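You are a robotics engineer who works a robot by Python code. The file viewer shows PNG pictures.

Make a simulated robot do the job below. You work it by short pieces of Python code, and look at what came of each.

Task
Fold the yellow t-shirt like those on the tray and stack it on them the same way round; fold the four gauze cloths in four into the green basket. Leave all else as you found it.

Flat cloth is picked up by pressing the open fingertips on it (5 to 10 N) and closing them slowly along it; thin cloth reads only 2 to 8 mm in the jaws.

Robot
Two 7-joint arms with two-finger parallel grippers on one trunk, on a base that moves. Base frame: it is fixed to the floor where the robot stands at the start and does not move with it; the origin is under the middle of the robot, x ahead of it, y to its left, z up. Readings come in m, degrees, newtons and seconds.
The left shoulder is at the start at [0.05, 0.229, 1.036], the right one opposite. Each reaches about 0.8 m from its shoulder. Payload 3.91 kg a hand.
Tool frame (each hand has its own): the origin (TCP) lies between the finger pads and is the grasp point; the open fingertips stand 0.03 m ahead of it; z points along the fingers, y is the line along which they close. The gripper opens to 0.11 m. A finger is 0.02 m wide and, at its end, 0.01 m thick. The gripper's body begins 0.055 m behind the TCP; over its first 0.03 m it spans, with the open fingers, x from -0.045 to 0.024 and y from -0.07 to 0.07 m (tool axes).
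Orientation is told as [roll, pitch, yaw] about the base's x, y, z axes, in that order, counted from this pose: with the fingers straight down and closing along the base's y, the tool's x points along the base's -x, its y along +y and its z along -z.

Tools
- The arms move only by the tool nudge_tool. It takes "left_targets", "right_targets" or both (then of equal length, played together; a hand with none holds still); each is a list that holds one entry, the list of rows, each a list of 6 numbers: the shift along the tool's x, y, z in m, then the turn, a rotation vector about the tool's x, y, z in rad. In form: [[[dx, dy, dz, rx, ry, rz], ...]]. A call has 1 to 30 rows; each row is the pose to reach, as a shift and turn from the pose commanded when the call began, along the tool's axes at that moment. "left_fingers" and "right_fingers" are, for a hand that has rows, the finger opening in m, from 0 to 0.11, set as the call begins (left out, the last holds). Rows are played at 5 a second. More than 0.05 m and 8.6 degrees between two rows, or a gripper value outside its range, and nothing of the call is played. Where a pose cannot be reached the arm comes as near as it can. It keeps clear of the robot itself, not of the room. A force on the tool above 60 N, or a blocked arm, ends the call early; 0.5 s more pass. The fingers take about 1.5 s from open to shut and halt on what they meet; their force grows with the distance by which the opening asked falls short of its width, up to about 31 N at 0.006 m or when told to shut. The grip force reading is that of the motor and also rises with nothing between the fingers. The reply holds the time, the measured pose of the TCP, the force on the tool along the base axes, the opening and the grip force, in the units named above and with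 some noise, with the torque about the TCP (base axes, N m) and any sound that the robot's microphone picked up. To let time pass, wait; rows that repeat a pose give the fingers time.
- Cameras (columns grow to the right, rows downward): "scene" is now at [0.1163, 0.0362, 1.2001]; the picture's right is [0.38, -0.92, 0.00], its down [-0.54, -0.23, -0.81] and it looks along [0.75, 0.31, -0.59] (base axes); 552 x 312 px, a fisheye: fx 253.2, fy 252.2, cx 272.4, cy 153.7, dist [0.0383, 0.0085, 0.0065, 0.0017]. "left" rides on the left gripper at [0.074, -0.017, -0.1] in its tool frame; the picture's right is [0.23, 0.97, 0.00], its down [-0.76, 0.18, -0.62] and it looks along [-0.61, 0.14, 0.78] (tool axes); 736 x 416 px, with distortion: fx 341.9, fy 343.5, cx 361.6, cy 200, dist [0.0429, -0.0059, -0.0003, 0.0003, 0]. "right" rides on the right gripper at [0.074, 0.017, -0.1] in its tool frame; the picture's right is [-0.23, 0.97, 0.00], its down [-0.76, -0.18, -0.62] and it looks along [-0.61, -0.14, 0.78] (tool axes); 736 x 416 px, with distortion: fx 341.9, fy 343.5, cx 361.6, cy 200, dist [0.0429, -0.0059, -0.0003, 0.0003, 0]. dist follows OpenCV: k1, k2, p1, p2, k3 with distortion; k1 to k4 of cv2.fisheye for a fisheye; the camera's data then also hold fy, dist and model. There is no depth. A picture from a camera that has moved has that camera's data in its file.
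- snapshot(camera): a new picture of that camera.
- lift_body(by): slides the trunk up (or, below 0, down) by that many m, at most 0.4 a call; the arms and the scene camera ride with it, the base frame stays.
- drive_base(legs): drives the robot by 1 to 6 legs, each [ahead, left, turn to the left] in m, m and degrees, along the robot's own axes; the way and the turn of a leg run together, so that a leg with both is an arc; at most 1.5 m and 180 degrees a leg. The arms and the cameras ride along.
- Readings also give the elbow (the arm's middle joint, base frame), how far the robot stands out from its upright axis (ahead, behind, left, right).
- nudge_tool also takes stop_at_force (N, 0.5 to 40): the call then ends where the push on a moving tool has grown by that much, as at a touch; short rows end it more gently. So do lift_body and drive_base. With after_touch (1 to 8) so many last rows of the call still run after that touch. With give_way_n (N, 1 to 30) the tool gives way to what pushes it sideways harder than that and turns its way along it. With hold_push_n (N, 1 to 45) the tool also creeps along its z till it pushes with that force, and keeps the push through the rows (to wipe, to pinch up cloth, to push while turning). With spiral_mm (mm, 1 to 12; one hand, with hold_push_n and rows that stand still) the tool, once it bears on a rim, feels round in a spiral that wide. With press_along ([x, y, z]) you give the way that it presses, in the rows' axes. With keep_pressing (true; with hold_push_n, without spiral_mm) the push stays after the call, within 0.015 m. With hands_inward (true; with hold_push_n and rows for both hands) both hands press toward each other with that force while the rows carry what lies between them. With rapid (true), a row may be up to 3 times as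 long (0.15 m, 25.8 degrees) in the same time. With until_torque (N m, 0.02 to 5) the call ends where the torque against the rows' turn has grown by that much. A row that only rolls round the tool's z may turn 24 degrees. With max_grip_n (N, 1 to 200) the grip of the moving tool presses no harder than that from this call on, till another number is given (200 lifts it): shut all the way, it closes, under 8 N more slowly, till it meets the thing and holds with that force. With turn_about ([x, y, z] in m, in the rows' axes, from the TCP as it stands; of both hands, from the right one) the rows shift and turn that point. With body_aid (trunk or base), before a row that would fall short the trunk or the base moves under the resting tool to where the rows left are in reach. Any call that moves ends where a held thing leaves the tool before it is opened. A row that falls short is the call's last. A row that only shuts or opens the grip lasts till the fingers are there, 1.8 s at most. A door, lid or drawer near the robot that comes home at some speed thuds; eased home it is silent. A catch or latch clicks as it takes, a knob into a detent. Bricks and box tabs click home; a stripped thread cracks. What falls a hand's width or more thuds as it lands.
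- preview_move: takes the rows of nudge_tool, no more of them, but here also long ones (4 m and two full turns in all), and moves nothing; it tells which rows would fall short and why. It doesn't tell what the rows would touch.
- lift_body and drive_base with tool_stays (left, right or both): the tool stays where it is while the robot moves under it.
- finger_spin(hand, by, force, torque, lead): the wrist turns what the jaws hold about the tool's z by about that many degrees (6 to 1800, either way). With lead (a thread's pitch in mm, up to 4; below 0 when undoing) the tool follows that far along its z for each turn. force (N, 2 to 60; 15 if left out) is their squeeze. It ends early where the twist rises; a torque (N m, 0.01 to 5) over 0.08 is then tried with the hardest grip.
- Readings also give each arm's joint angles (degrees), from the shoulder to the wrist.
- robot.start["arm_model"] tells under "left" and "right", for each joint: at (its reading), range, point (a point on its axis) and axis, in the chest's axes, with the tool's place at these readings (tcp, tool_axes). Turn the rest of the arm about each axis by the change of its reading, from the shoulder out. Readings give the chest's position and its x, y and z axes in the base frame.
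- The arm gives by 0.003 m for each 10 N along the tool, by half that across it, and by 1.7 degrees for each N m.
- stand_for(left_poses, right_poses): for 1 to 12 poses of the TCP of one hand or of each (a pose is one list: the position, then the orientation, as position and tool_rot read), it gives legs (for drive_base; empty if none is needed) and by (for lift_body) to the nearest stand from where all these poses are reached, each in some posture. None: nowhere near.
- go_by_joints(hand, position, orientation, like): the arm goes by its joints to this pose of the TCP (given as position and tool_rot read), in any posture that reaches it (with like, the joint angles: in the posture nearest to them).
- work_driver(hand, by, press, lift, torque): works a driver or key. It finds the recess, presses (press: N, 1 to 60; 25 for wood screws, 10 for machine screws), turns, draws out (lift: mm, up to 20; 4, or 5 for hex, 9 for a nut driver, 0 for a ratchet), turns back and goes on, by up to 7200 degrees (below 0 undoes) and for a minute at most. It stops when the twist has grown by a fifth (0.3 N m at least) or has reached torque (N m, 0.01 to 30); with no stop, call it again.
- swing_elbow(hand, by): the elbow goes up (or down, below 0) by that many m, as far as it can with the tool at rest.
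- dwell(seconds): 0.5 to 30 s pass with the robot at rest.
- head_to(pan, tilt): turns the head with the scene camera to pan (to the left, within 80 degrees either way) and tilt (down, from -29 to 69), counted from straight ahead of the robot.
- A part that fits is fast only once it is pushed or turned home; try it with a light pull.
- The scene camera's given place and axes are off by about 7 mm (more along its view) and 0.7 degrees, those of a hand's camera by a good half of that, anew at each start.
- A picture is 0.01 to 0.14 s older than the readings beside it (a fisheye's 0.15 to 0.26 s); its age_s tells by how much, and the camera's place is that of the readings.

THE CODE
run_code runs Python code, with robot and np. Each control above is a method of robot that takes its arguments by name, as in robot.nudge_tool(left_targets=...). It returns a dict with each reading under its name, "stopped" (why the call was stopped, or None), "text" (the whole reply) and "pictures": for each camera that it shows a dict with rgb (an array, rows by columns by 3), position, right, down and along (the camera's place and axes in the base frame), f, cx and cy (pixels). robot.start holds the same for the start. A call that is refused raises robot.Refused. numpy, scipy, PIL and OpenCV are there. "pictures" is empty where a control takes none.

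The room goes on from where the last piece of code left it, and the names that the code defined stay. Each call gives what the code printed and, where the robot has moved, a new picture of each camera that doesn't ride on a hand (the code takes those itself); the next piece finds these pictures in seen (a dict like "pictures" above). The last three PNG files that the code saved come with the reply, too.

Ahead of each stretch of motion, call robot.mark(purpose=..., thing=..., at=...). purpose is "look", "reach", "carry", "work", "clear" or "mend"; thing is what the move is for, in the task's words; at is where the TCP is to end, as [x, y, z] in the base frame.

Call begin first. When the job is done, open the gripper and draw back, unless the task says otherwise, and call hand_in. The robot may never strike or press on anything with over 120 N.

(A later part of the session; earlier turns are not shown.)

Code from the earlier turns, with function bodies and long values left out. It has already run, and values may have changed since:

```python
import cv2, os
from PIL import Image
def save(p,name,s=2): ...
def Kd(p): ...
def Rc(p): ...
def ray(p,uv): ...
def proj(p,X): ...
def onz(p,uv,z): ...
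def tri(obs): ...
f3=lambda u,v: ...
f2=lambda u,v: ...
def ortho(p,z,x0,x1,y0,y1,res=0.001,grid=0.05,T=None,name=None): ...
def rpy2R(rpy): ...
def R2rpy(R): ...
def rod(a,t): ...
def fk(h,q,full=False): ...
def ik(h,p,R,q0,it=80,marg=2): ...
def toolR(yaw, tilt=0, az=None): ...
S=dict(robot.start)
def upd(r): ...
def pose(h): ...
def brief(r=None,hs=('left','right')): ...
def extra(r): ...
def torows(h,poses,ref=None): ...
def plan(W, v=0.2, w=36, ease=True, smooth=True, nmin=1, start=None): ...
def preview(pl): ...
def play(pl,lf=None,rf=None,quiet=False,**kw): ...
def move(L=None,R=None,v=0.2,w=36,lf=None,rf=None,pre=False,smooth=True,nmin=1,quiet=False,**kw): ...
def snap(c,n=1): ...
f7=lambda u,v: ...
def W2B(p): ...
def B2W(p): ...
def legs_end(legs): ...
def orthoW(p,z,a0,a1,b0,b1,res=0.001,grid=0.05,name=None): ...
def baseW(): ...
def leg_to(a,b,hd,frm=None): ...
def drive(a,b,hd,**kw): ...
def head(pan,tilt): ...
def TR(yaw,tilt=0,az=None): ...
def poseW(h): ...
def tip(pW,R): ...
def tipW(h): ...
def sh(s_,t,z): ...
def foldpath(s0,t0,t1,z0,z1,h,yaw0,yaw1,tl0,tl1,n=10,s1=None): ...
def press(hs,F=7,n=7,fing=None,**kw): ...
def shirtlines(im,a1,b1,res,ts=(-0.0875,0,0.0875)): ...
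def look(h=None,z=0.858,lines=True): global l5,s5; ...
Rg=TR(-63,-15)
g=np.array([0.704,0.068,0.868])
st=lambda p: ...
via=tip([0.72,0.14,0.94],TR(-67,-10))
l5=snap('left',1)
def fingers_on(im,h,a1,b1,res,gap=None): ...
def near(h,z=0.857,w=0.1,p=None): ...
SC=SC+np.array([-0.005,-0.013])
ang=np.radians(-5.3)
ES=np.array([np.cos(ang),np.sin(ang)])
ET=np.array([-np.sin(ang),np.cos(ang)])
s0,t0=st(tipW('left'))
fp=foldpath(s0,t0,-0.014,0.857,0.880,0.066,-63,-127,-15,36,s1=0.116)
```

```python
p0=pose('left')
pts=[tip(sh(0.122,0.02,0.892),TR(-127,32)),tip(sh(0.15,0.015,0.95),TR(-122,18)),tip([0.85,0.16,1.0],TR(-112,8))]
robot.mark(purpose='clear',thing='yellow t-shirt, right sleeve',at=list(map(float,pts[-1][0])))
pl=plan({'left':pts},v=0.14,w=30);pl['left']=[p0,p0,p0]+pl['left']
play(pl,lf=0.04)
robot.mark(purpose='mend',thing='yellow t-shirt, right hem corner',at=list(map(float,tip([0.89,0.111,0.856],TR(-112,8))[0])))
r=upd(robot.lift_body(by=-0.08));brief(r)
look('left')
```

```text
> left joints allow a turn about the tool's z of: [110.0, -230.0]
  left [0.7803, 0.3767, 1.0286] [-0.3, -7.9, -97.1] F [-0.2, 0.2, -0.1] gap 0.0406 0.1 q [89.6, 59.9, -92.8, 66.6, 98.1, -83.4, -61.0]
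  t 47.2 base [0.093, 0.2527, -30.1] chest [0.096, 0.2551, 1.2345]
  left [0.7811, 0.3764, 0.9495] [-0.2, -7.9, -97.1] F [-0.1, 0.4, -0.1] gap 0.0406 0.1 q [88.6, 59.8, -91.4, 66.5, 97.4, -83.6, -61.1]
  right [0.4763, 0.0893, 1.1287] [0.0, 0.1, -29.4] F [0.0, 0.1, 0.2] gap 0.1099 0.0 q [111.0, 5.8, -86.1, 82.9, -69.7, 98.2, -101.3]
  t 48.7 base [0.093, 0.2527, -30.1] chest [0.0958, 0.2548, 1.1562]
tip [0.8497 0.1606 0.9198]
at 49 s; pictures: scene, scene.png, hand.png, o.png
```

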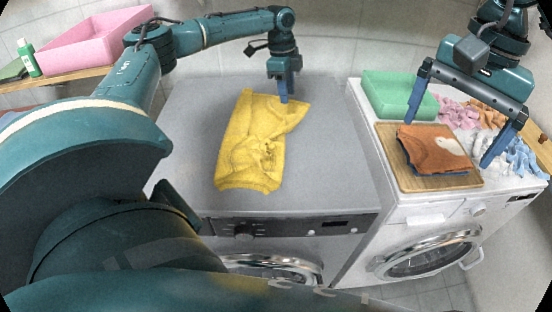

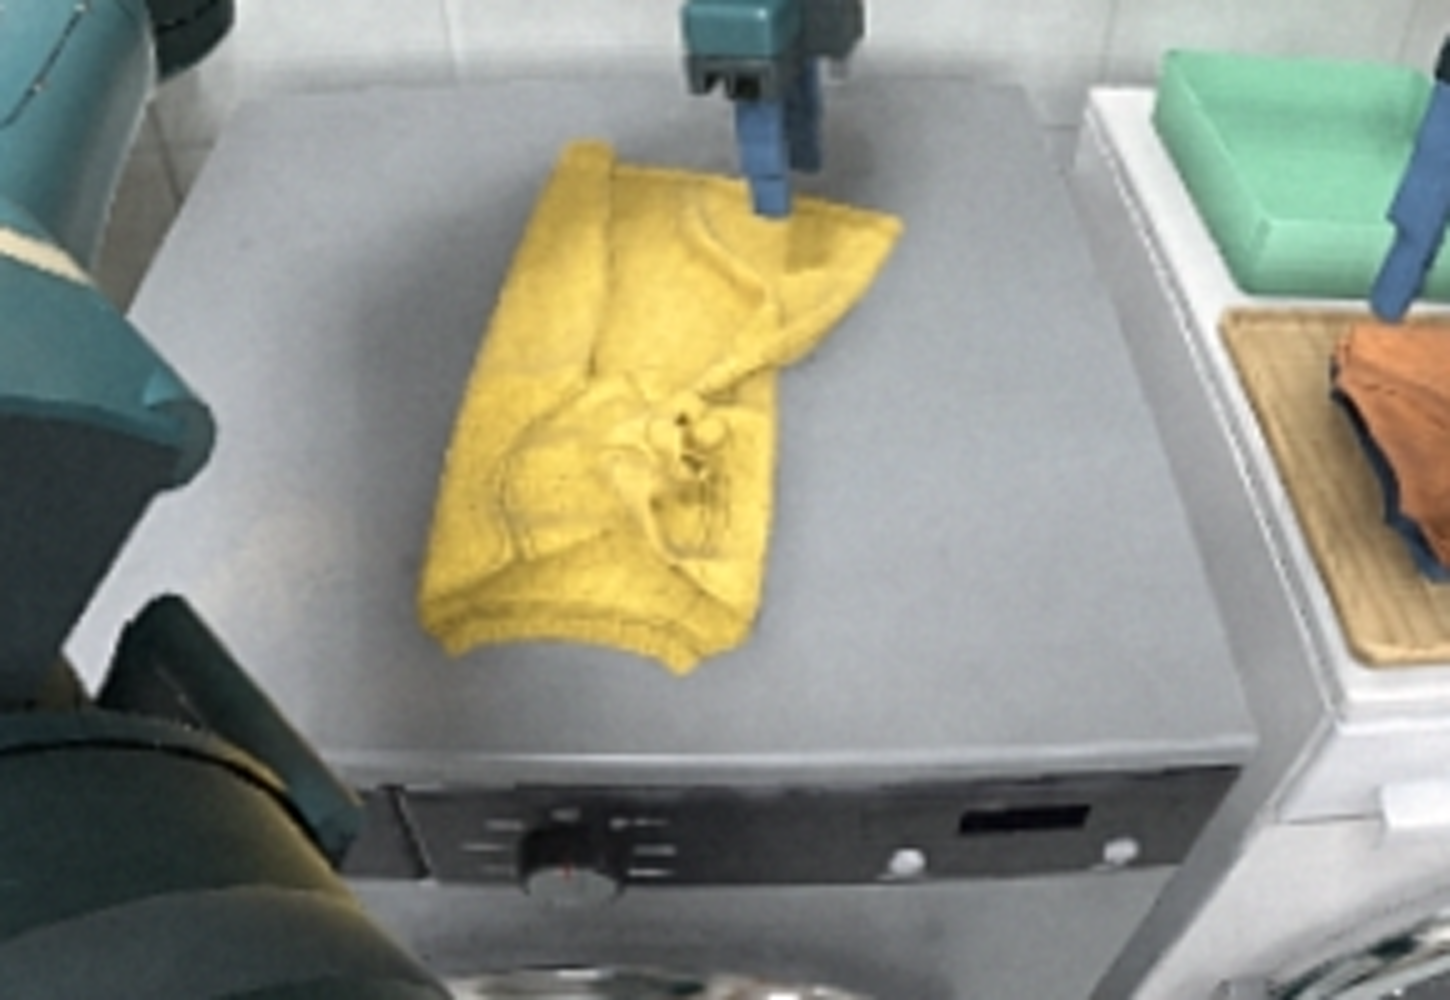

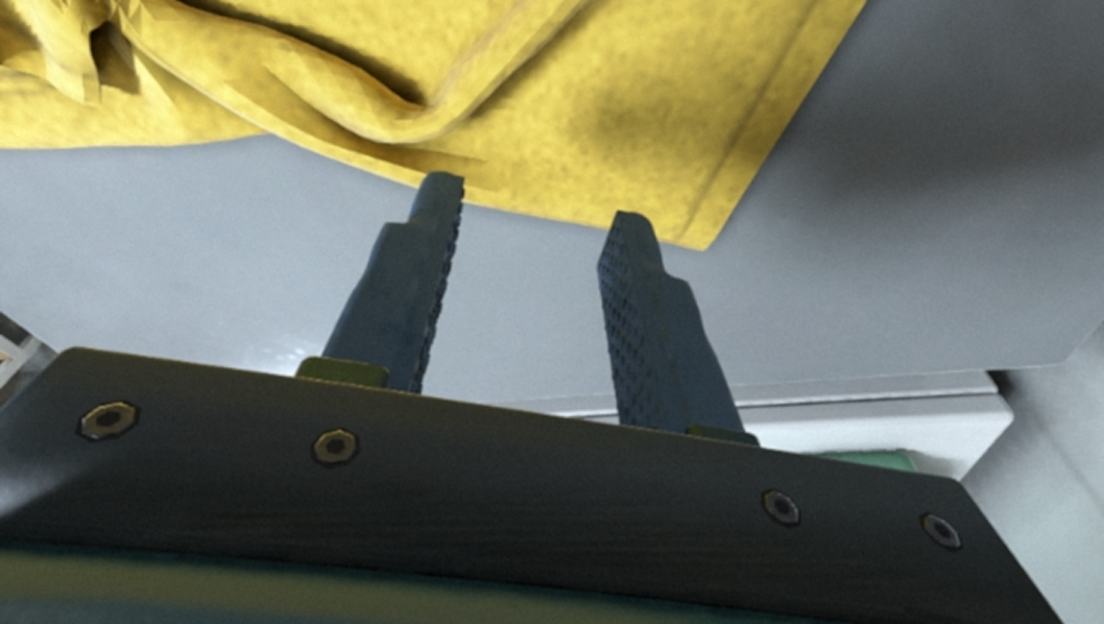

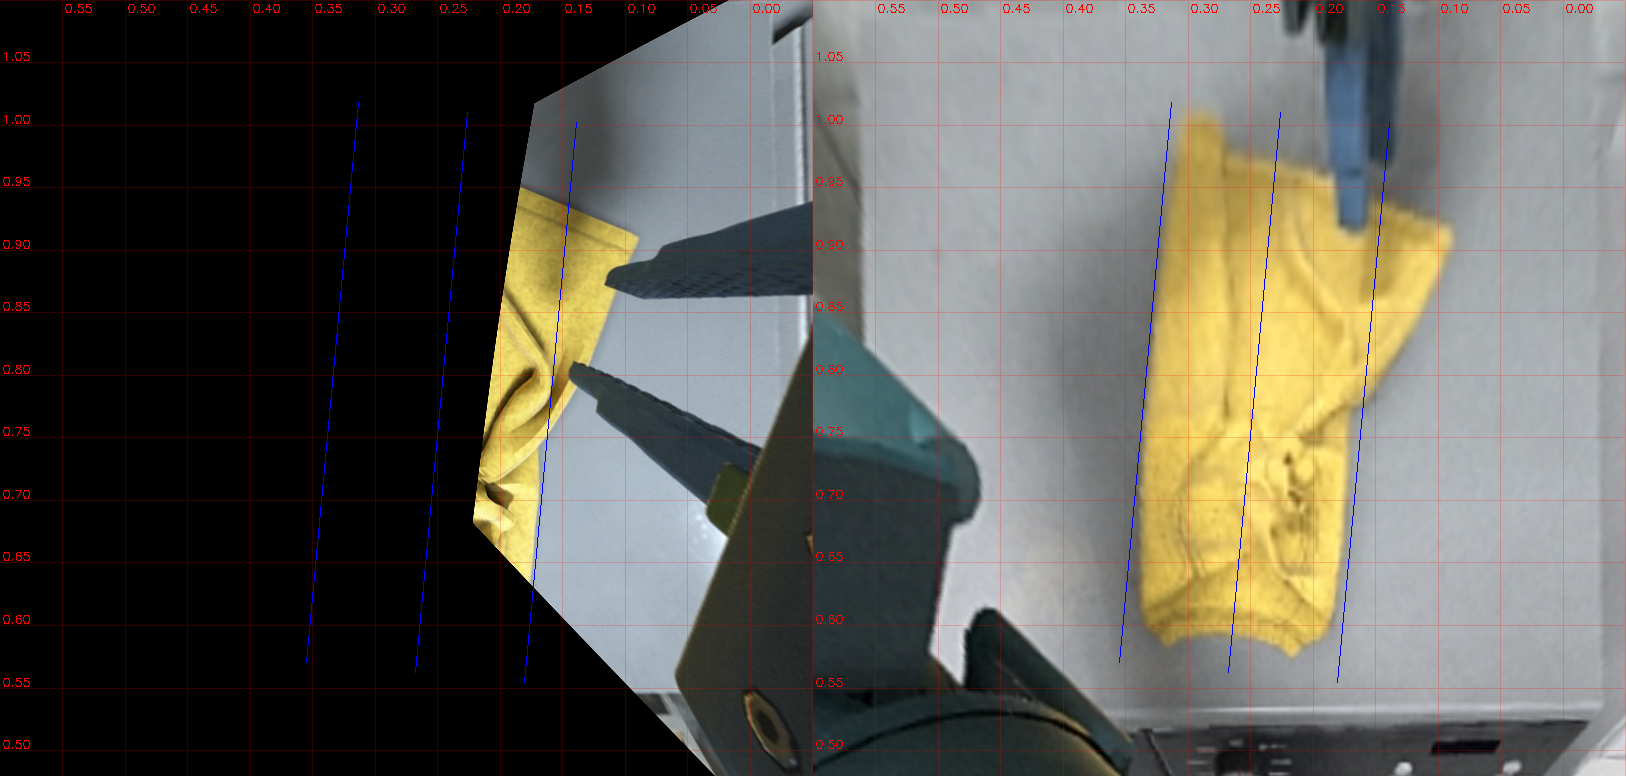

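```python
Rg=TR(-112.7,0);g=np.array([0.8835,0.1115,0.864])
fp=[tip(sh(0.335,-0.135,0.875),TR(-100,8)),tip(sh(0.362,-0.120,0.895),TR(-90,18)),tip(sh(0.366,-0.085,0.908),TR(-86,26)),tip(sh(0.366,-0.052,0.895),TR(-84,33)),tip(sh(0.364,-0.034,0.872),TR(-84,38))]
move(L=[tip(g,Rg)]+fp,pre=True)
robot.mark(purpose='reach',thing='yellow t-shirt, right hem corner',at=list(map(float,tip(g,Rg)[0])))
move(L=[tip(g+[-0.004,0.004,0.02],Rg),tip(g,Rg)],lf=0.036,v=0.12)
l5=snap('left',1);save(l5,'hand.png',1.5)
Image.fromarray(near('left',p=l5)).save('o.png')
```

```text
preview 11 rows: every row is in reach
  > left joints allow a turn about the tool's z of: [100.0, -240.0]
  left [0.8249, 0.3336, 0.8933] [0.1, 0.0, -98.2] F [0.0, 0.1, 0.1] gap 0.0354 0.2 q [83.4, 41.2, -92.8, 42.4, 91.9, -81.5, -67.1]
  t 50.1 base [0.093, 0.2527, -30.1] chest [0.0959, 0.2548, 1.1562]
at 50 s; pictures: scene, hand.png, o.png
```

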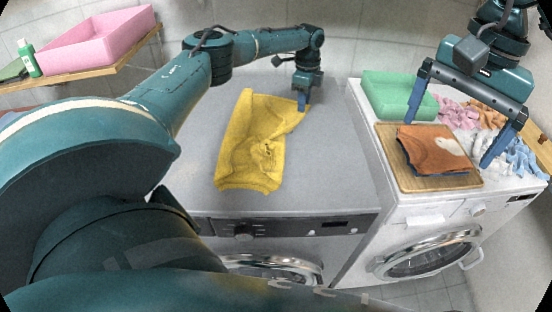

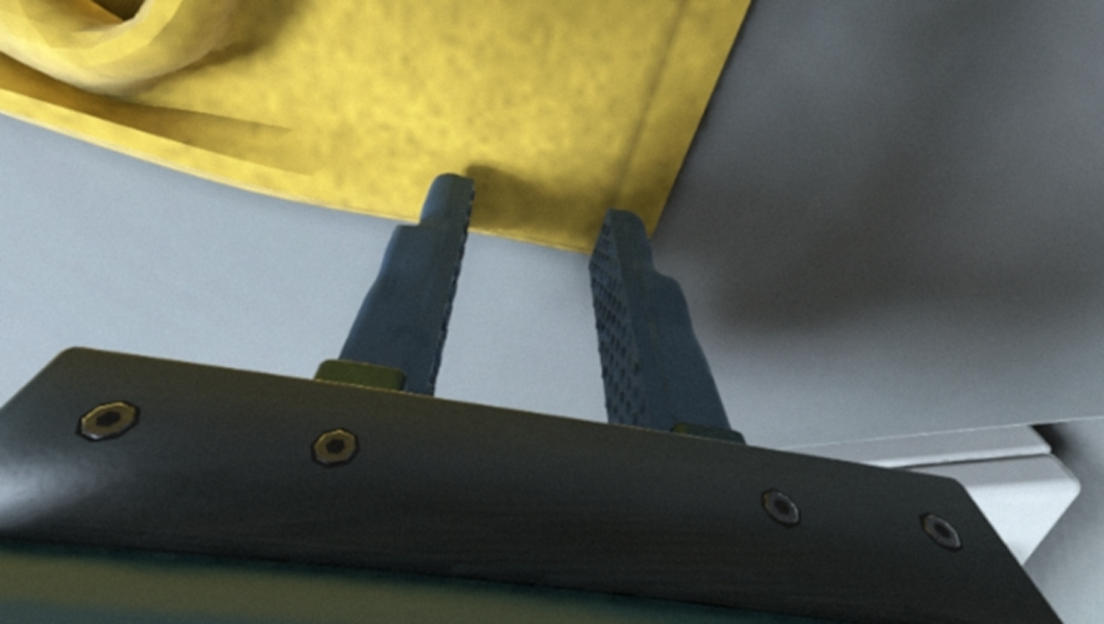

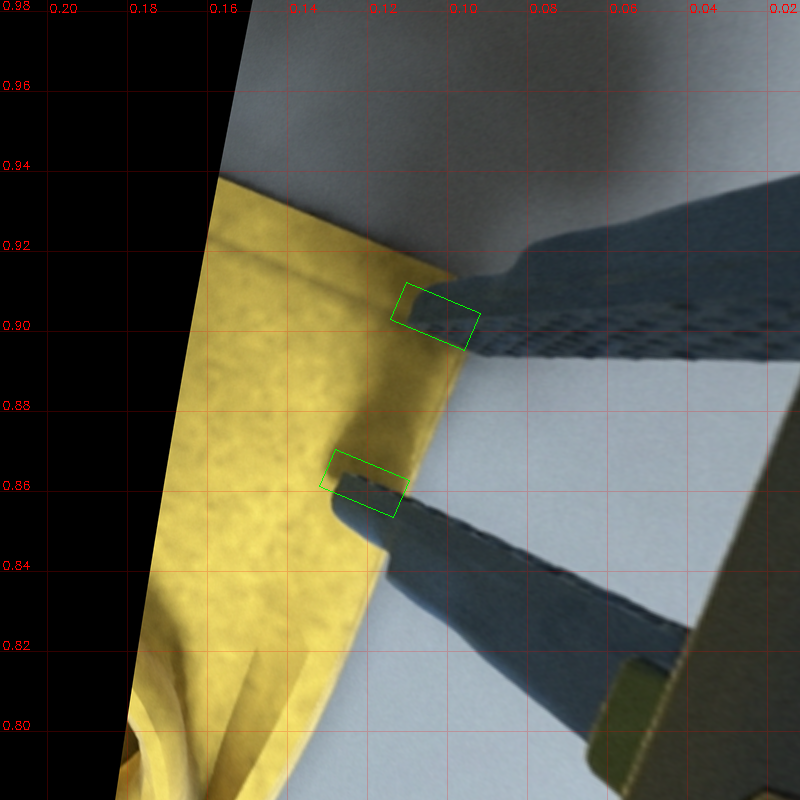

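```python
r=press('left',7,6)
r=press('left',7,2,fing=0.0,max_grip_n=7.5)
if S['left_finger_gap']>0.0015:
    robot.mark(purpose='work',thing='yellow t-shirt, fold right hem corner in',at=list(map(float,fp[-1][0])))
    move(L=fp[:3],v=0.07,w=25,max_grip_n=200)
look('left')
```

```text
> left_mean force: [-0.14, 0.37, 1.6]
  > right_mean force: [0.14, -0.2, 0.18]
  > left joints allow a turn about the tool's z of: [100.0, -240.0]
  left tip [0.8833 0.1112 0.8524] F [-0.9, 0.8, 7.1] gap 0.0354 0.1 t 51.4
  > left_mean force: [0.73, -0.3, 6.86]
  > right_mean force: [0.39, -0.18, 0.24]
  > left joints allow a turn about the tool's z of: [100.0, -240.0]
  left tip [0.8837 0.1107 0.8525] F [1.2, 0.0, 6.7] gap 0.0049 7.7 t 54.4
  > left joints allow a turn about the tool's z of: [110.0, -230.0]
  left [0.865, 0.3958, 0.9317] [-0.2, -26.0, -71.3] F [-0.1, 0.0, -0.1] gap 0.0035 31.0 q [78.4, 52.8, -76.6, 38.3, 105.0, -73.5, -60.4]
  t 56.9 base [0.093, 0.2527, -30.1] chest [0.0962, 0.2549, 1.1561]
tip [0.9382 0.1486 0.9047]
at 57 s; pictures: scene, scene.png, hand.png, o.png
```

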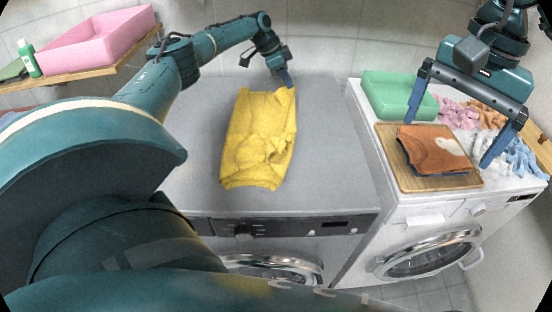

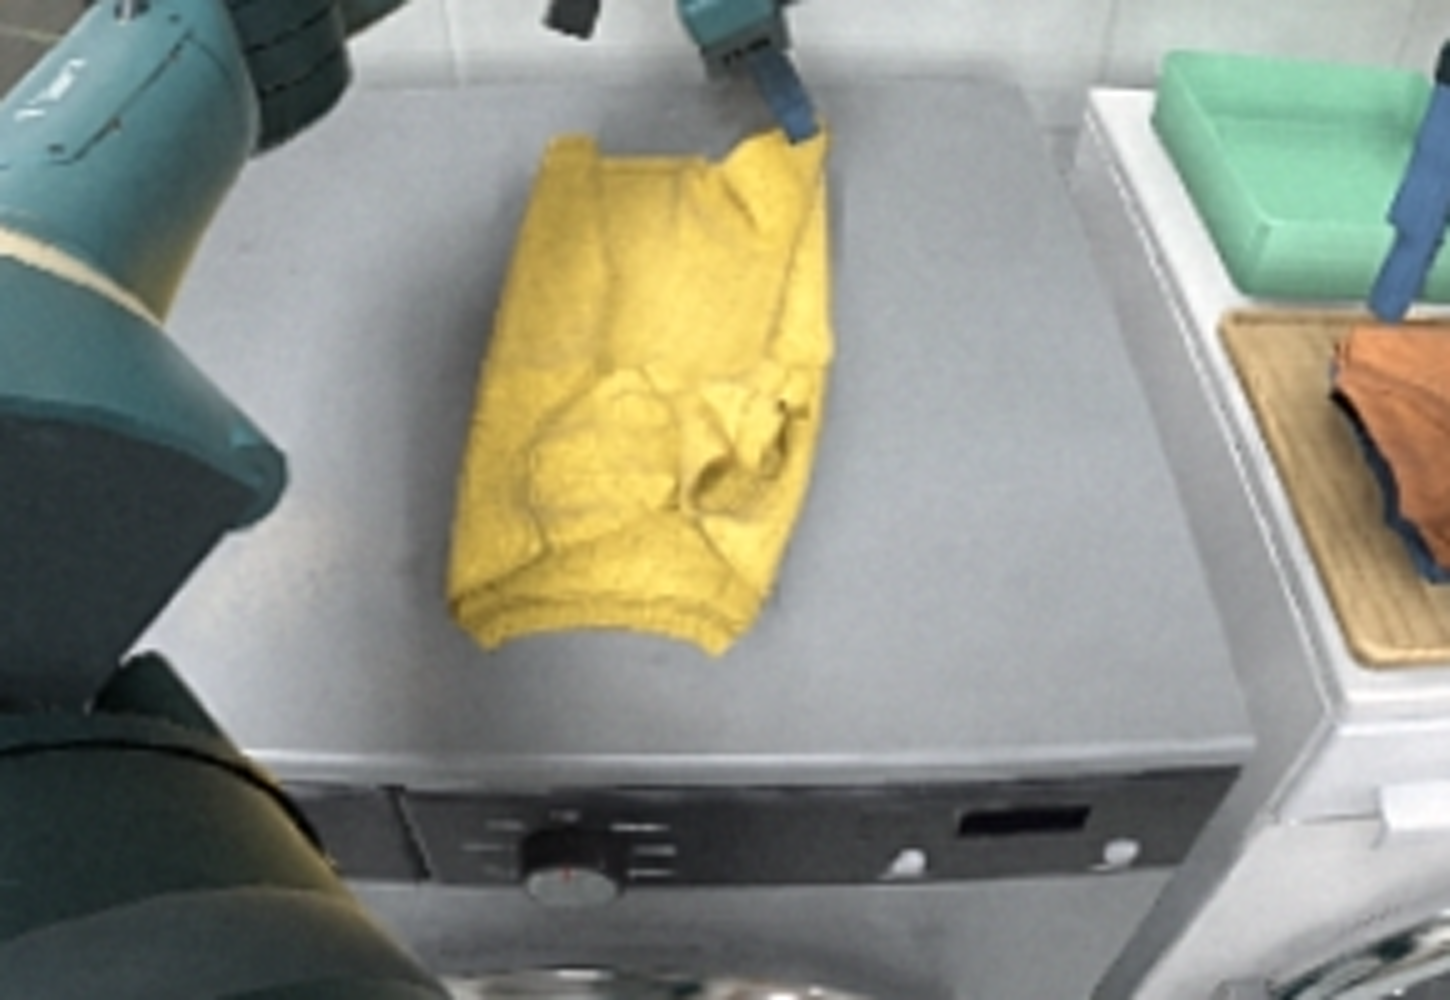

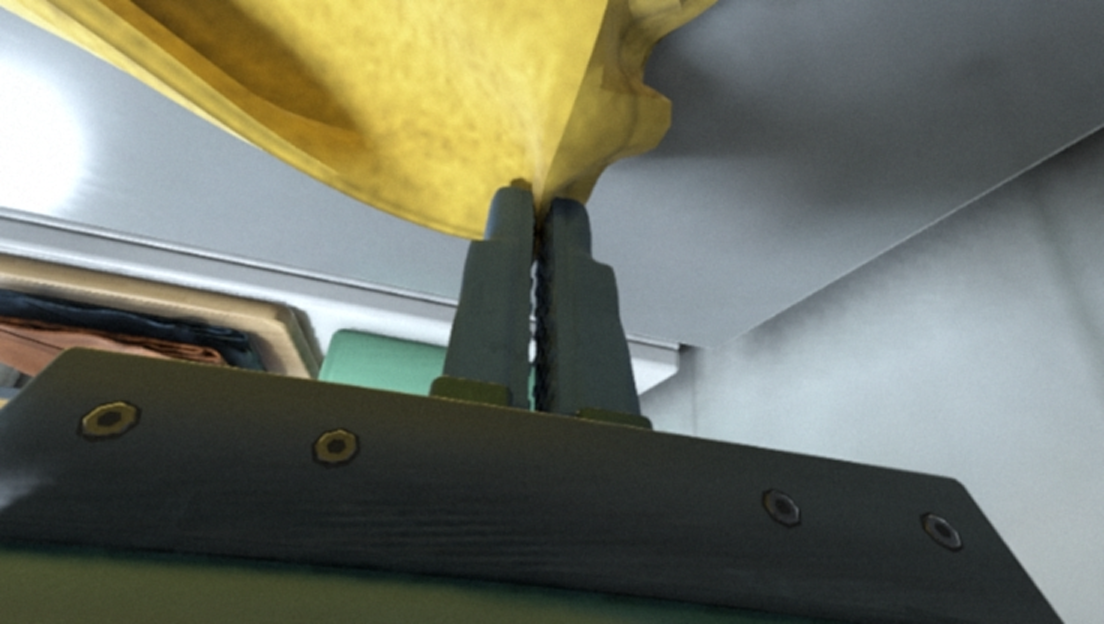

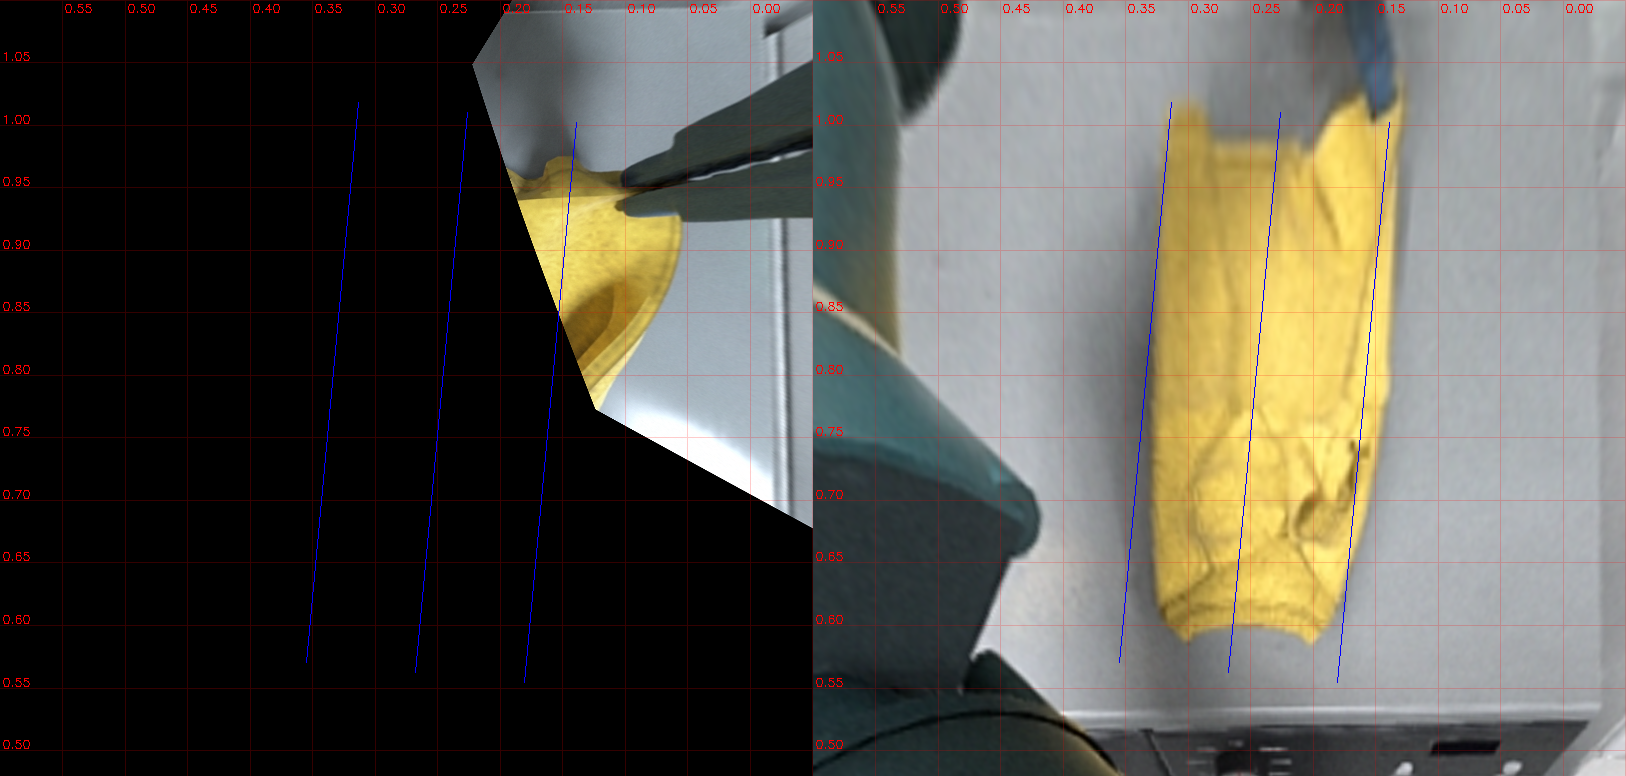

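```python
def setshirt(c,deg):
    global SC,ang,ES,ET
    SC=np.array(c,float);ang=np.radians(deg);ES=np.array([np.cos(ang),np.sin(ang)]);ET=np.array([-np.sin(ang),np.cos(ang)])
setshirt([0.588,0.252],-2.0)
fp=[tip(sh(0.362,-0.058,0.897),TR(-82,33)),tip(sh(0.364,-0.028,0.870),TR(-82,39))]
move(L=fp,pre=True)
move(L=fp,v=0.06,w=25)
look('left')
```

```text
preview 4 rows: every row is in reach
  > left joints allow a turn about the tool's z of: [100.0, -250.0]
  left [0.858, 0.464, 0.8932] [0.3, -38.9, -67.6] F [-0.2, -0.3, 0.7] gap 0.0035 30.9 q [63.9, 61.8, -66.5, 39.1, 119.7, -65.3, -73.4]
  t 59.3 base [0.093, 0.2526, -30.1] chest [0.0962, 0.2547, 1.1561]
tip [0.9507 0.2108 0.8699]
at 59 s; pictures: scene, scene.png, hand.png, o.png
```

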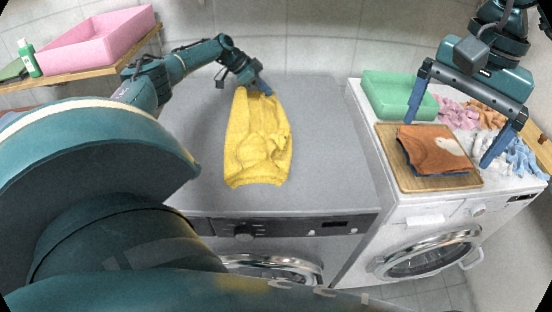

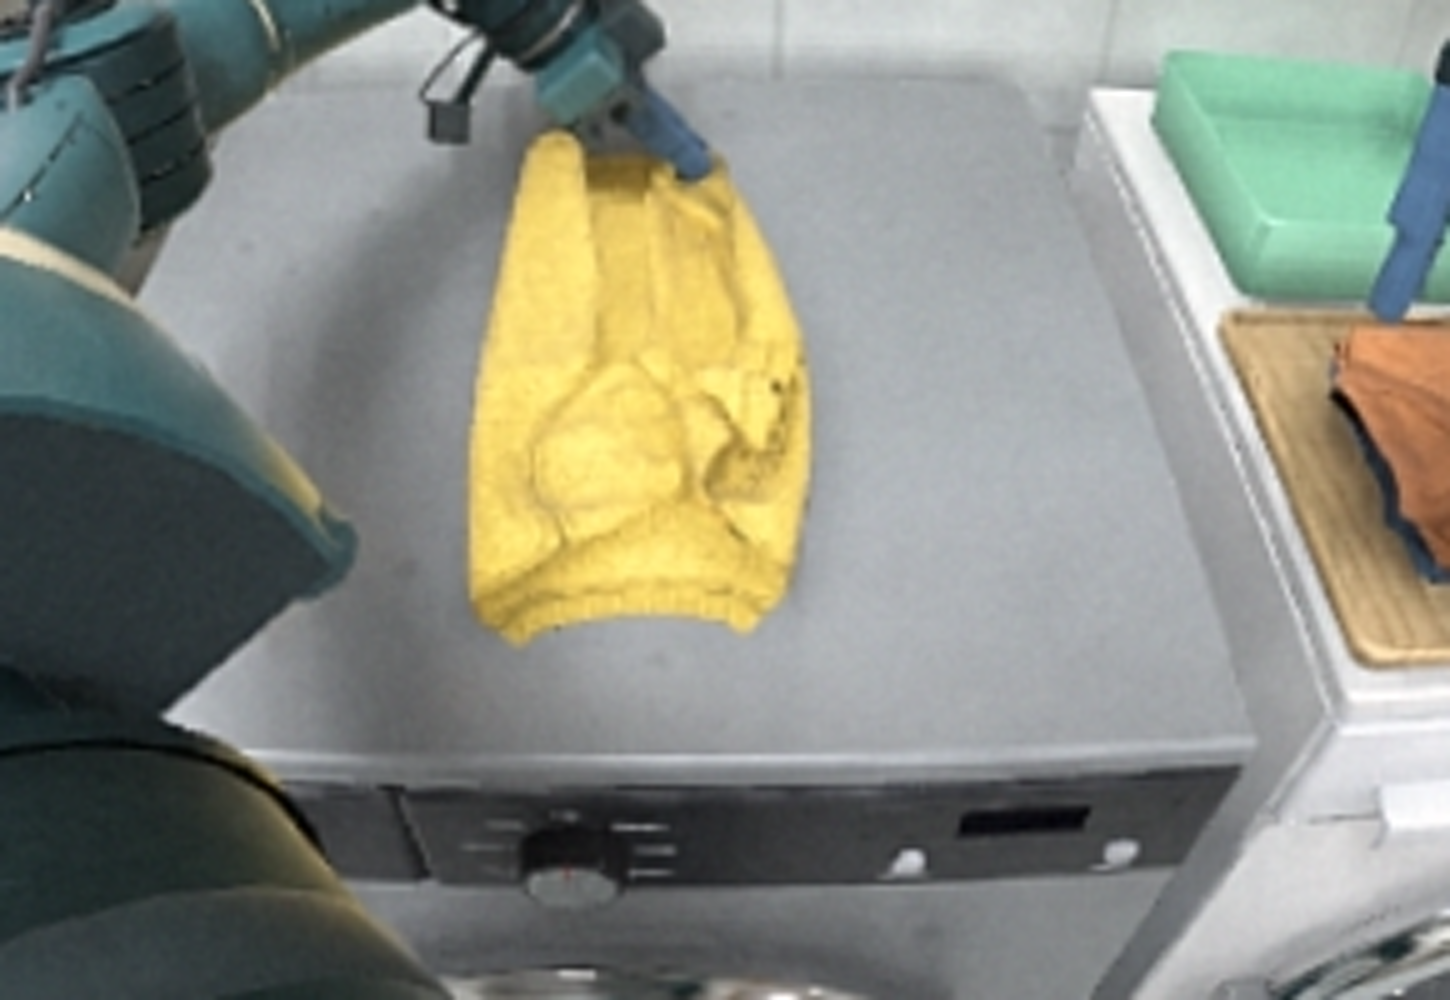

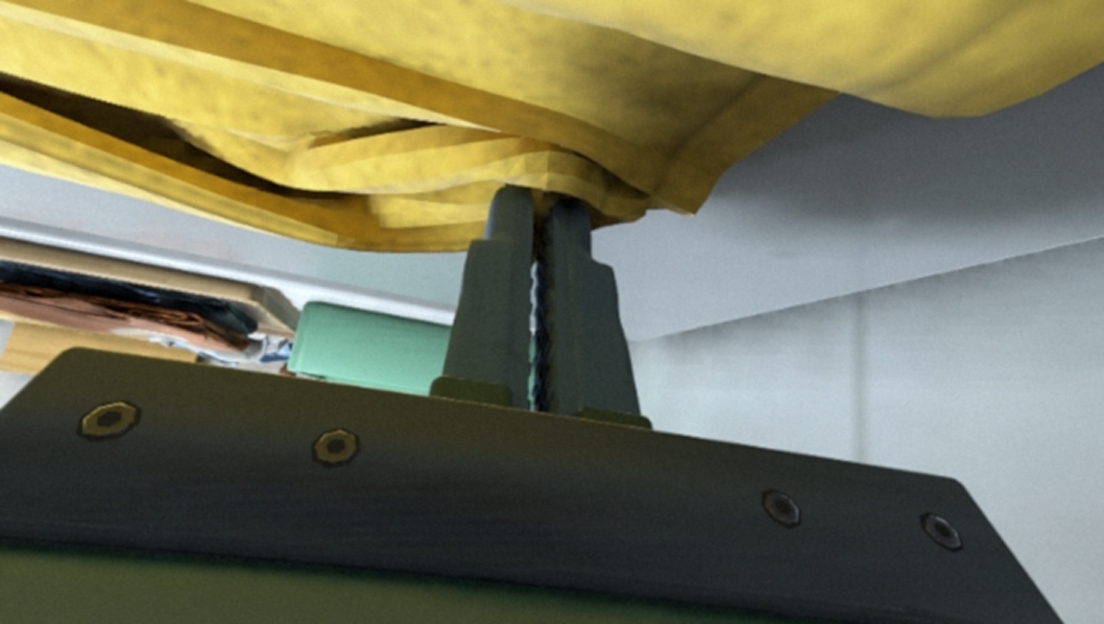

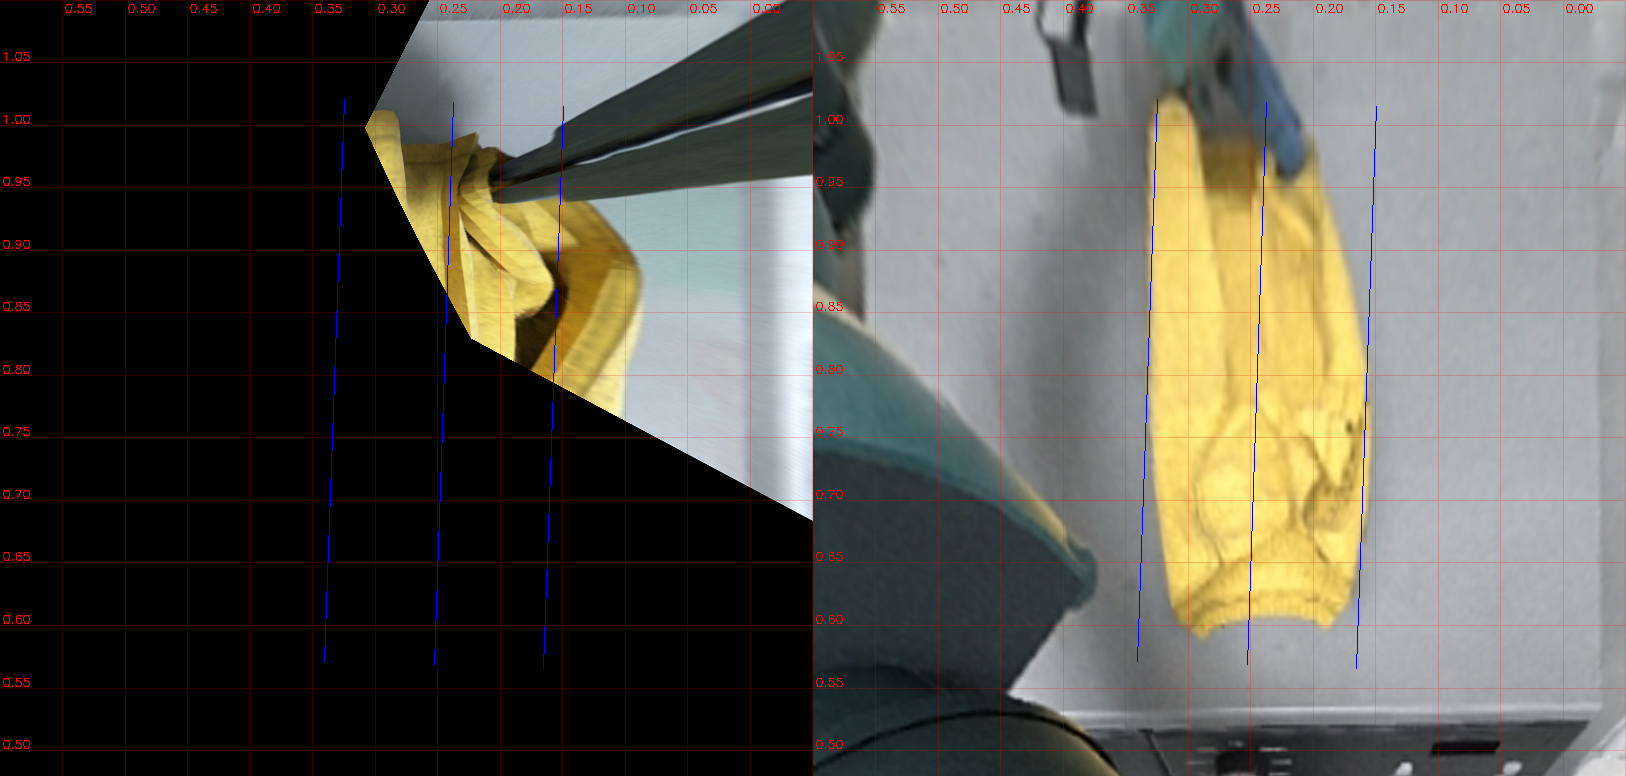

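```python
fp=[tip([0.952,0.17,0.885],TR(-84,28)),tip([0.956,0.12,0.885],TR(-86,16)),tip([0.958,0.088,0.866],TR(-88,8))]
move(L=fp,pre=True)
robot.mark(purpose='mend',thing='yellow t-shirt, flatten the right hem',at=list(map(float,fp[-1][0])))
```

```text
preview 6 rows: left hand would fall short: row 4, 5, 6 (row 4: joint 4 at its end (1 is at the shoulder); short by 0.016 m and 3.0 degrees; no clear posture reaches the last pose from here; it does with the base 0.1 m ahead and 0.0 to the left; it does with the tool turned by [9.0, -28.0, 4.0] degrees about the base axes; with body_aid the robot looks for a place from which the rows are in reach)
at 59 s; pictures: scene
```

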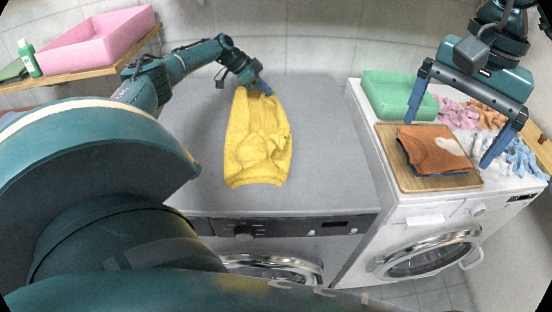

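```python
fp=[tip([0.952,0.17,0.882],TR(-79,35)),tip([0.955,0.125,0.882],TR(-76,32)),tip([0.956,0.092,0.866],TR(-73,30))]
r=move(L=fp,pre=True)
if 'every row' in r['text']:
    move(L=fp,v=0.07)
look('left')
```

```text
preview 5 rows: every row is in reach
  > left joints allow a turn about the tool's z of: [120.0, -220.0]
  left [0.8934, 0.3459, 0.892] [0.1, -29.9, -58.3] F [-0.3, 0.2, -0.1] gap 0.0035 30.8 q [75.5, 44.7, -78.2, 31.7, 105.6, -60.8, -49.1]
  t 61.9 base [0.093, 0.2527, -30.1] chest [0.0962, 0.2548, 1.155]
tip [0.9565 0.0919 0.866 ]
at 62 s; pictures: scene, scene.png, hand.png, o.png
```

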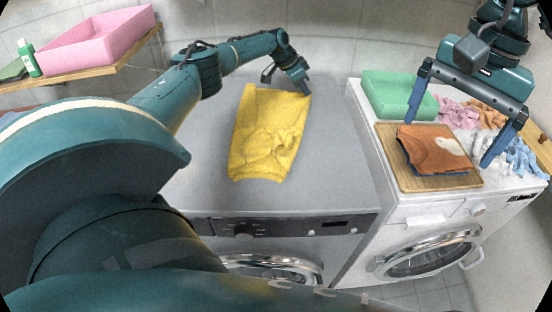

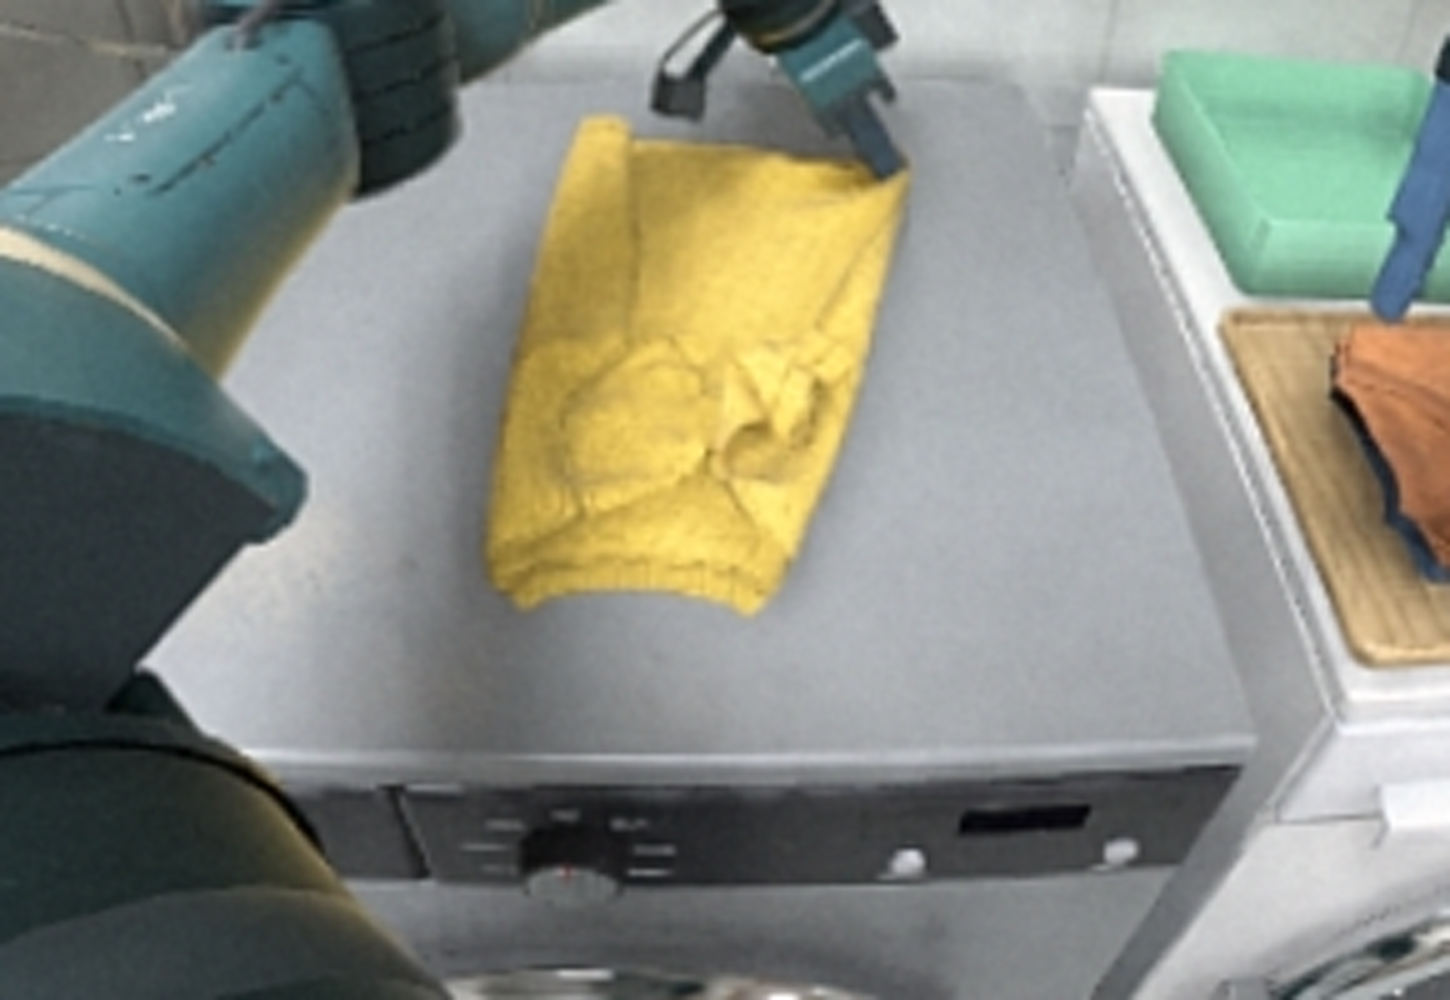

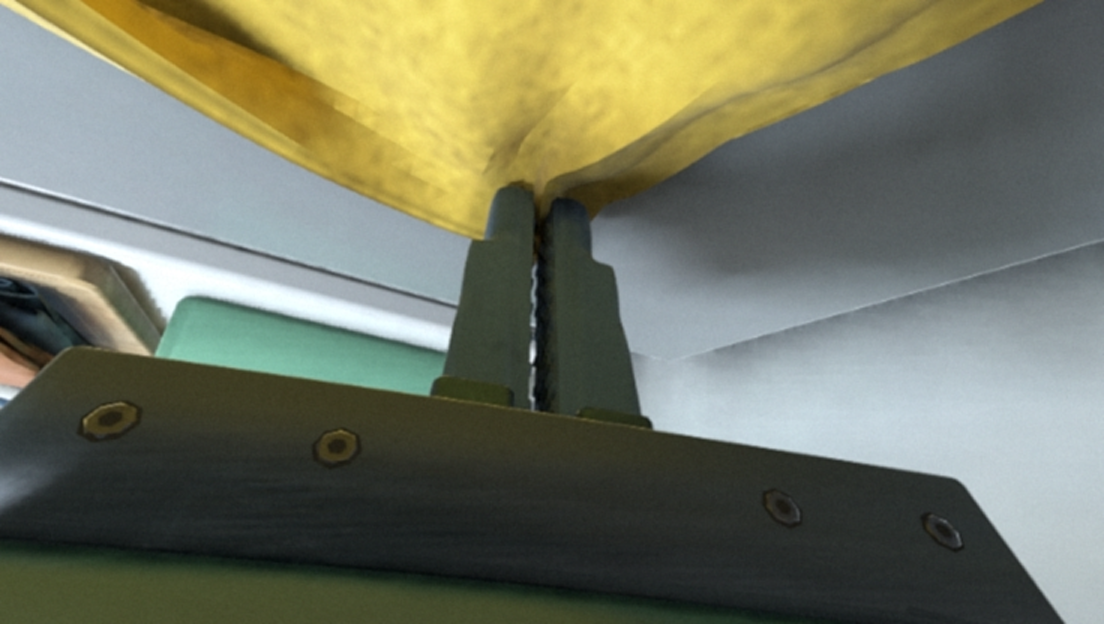

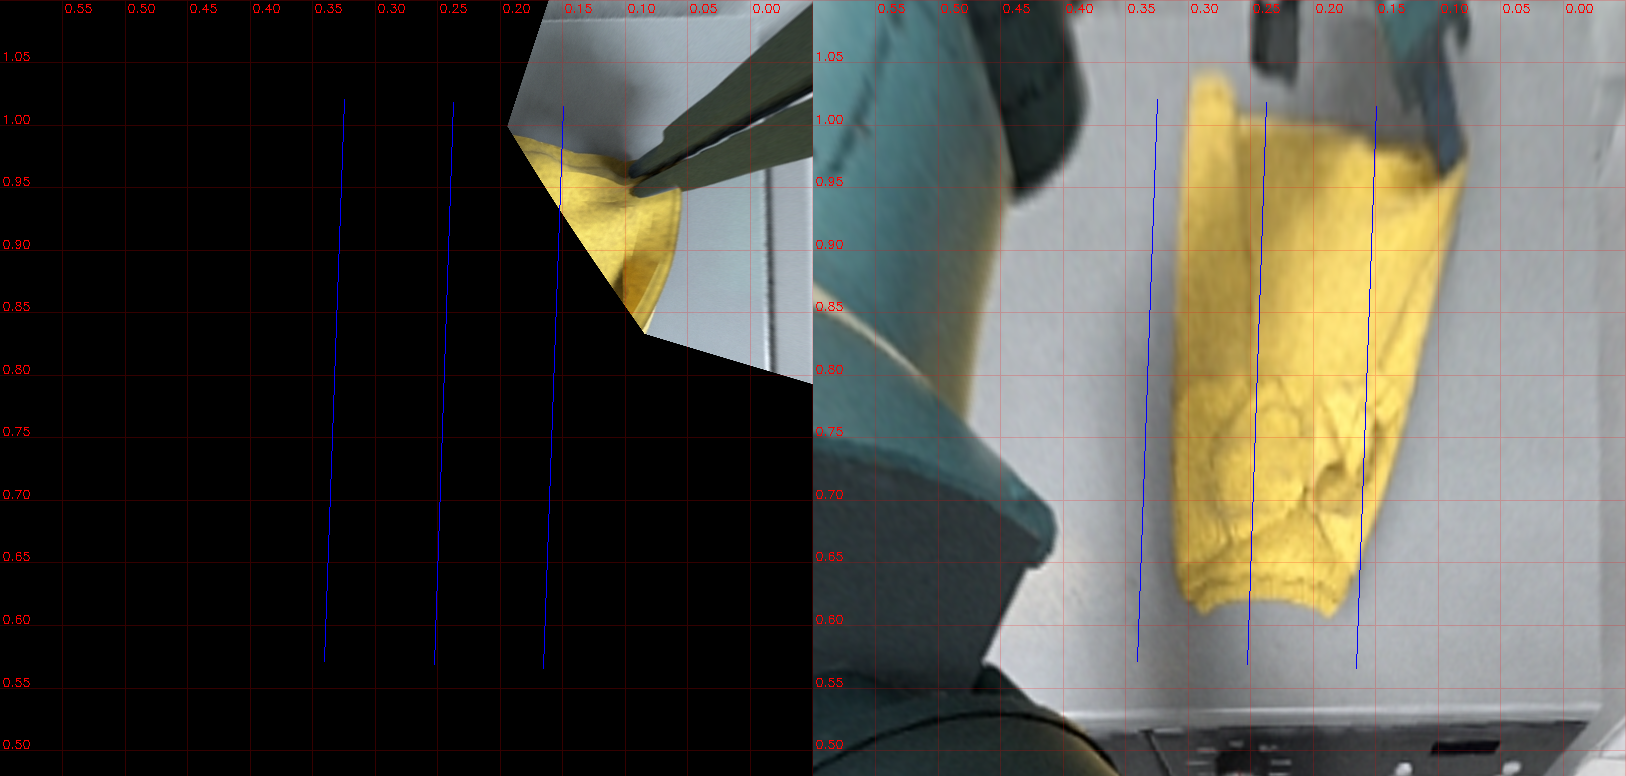

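```python
p0=pose('left')
pts=[tip([0.952,0.094,0.885],TR(-72,30)),tip([0.92,0.10,0.93],TR(-50,28)),tip([0.87,0.11,0.96],TR(-20,25))]
robot.mark(purpose='mend',thing='yellow t-shirt, right hem corner',at=list(map(float,pts[-1][0])))
pl=plan({'left':pts},v=0.12,w=34);pl['left']=[p0,p0,p0]+pl['left']
preview(pl)
play(pl,lf=0.034)
look('left')
```

```text
preview 13 rows: every row is in reach
  > left joints allow a turn about the tool's z of: [220.0, -120.0]
  left [0.8005, 0.3297, 0.9875] [-0.3, -25.0, -4.8] F [-0.1, 0.2, -0.1] gap 0.0345 0.0 q [91.3, 60.8, -91.0, 85.3, 71.2, -74.1, 52.4]
  t 65.4 base [0.093, 0.2527, -30.1] chest [0.0961, 0.2549, 1.1551]
tip [0.8701 0.1099 0.9603]
at 65 s; pictures: scene, scene.png, hand.png, o.png
```

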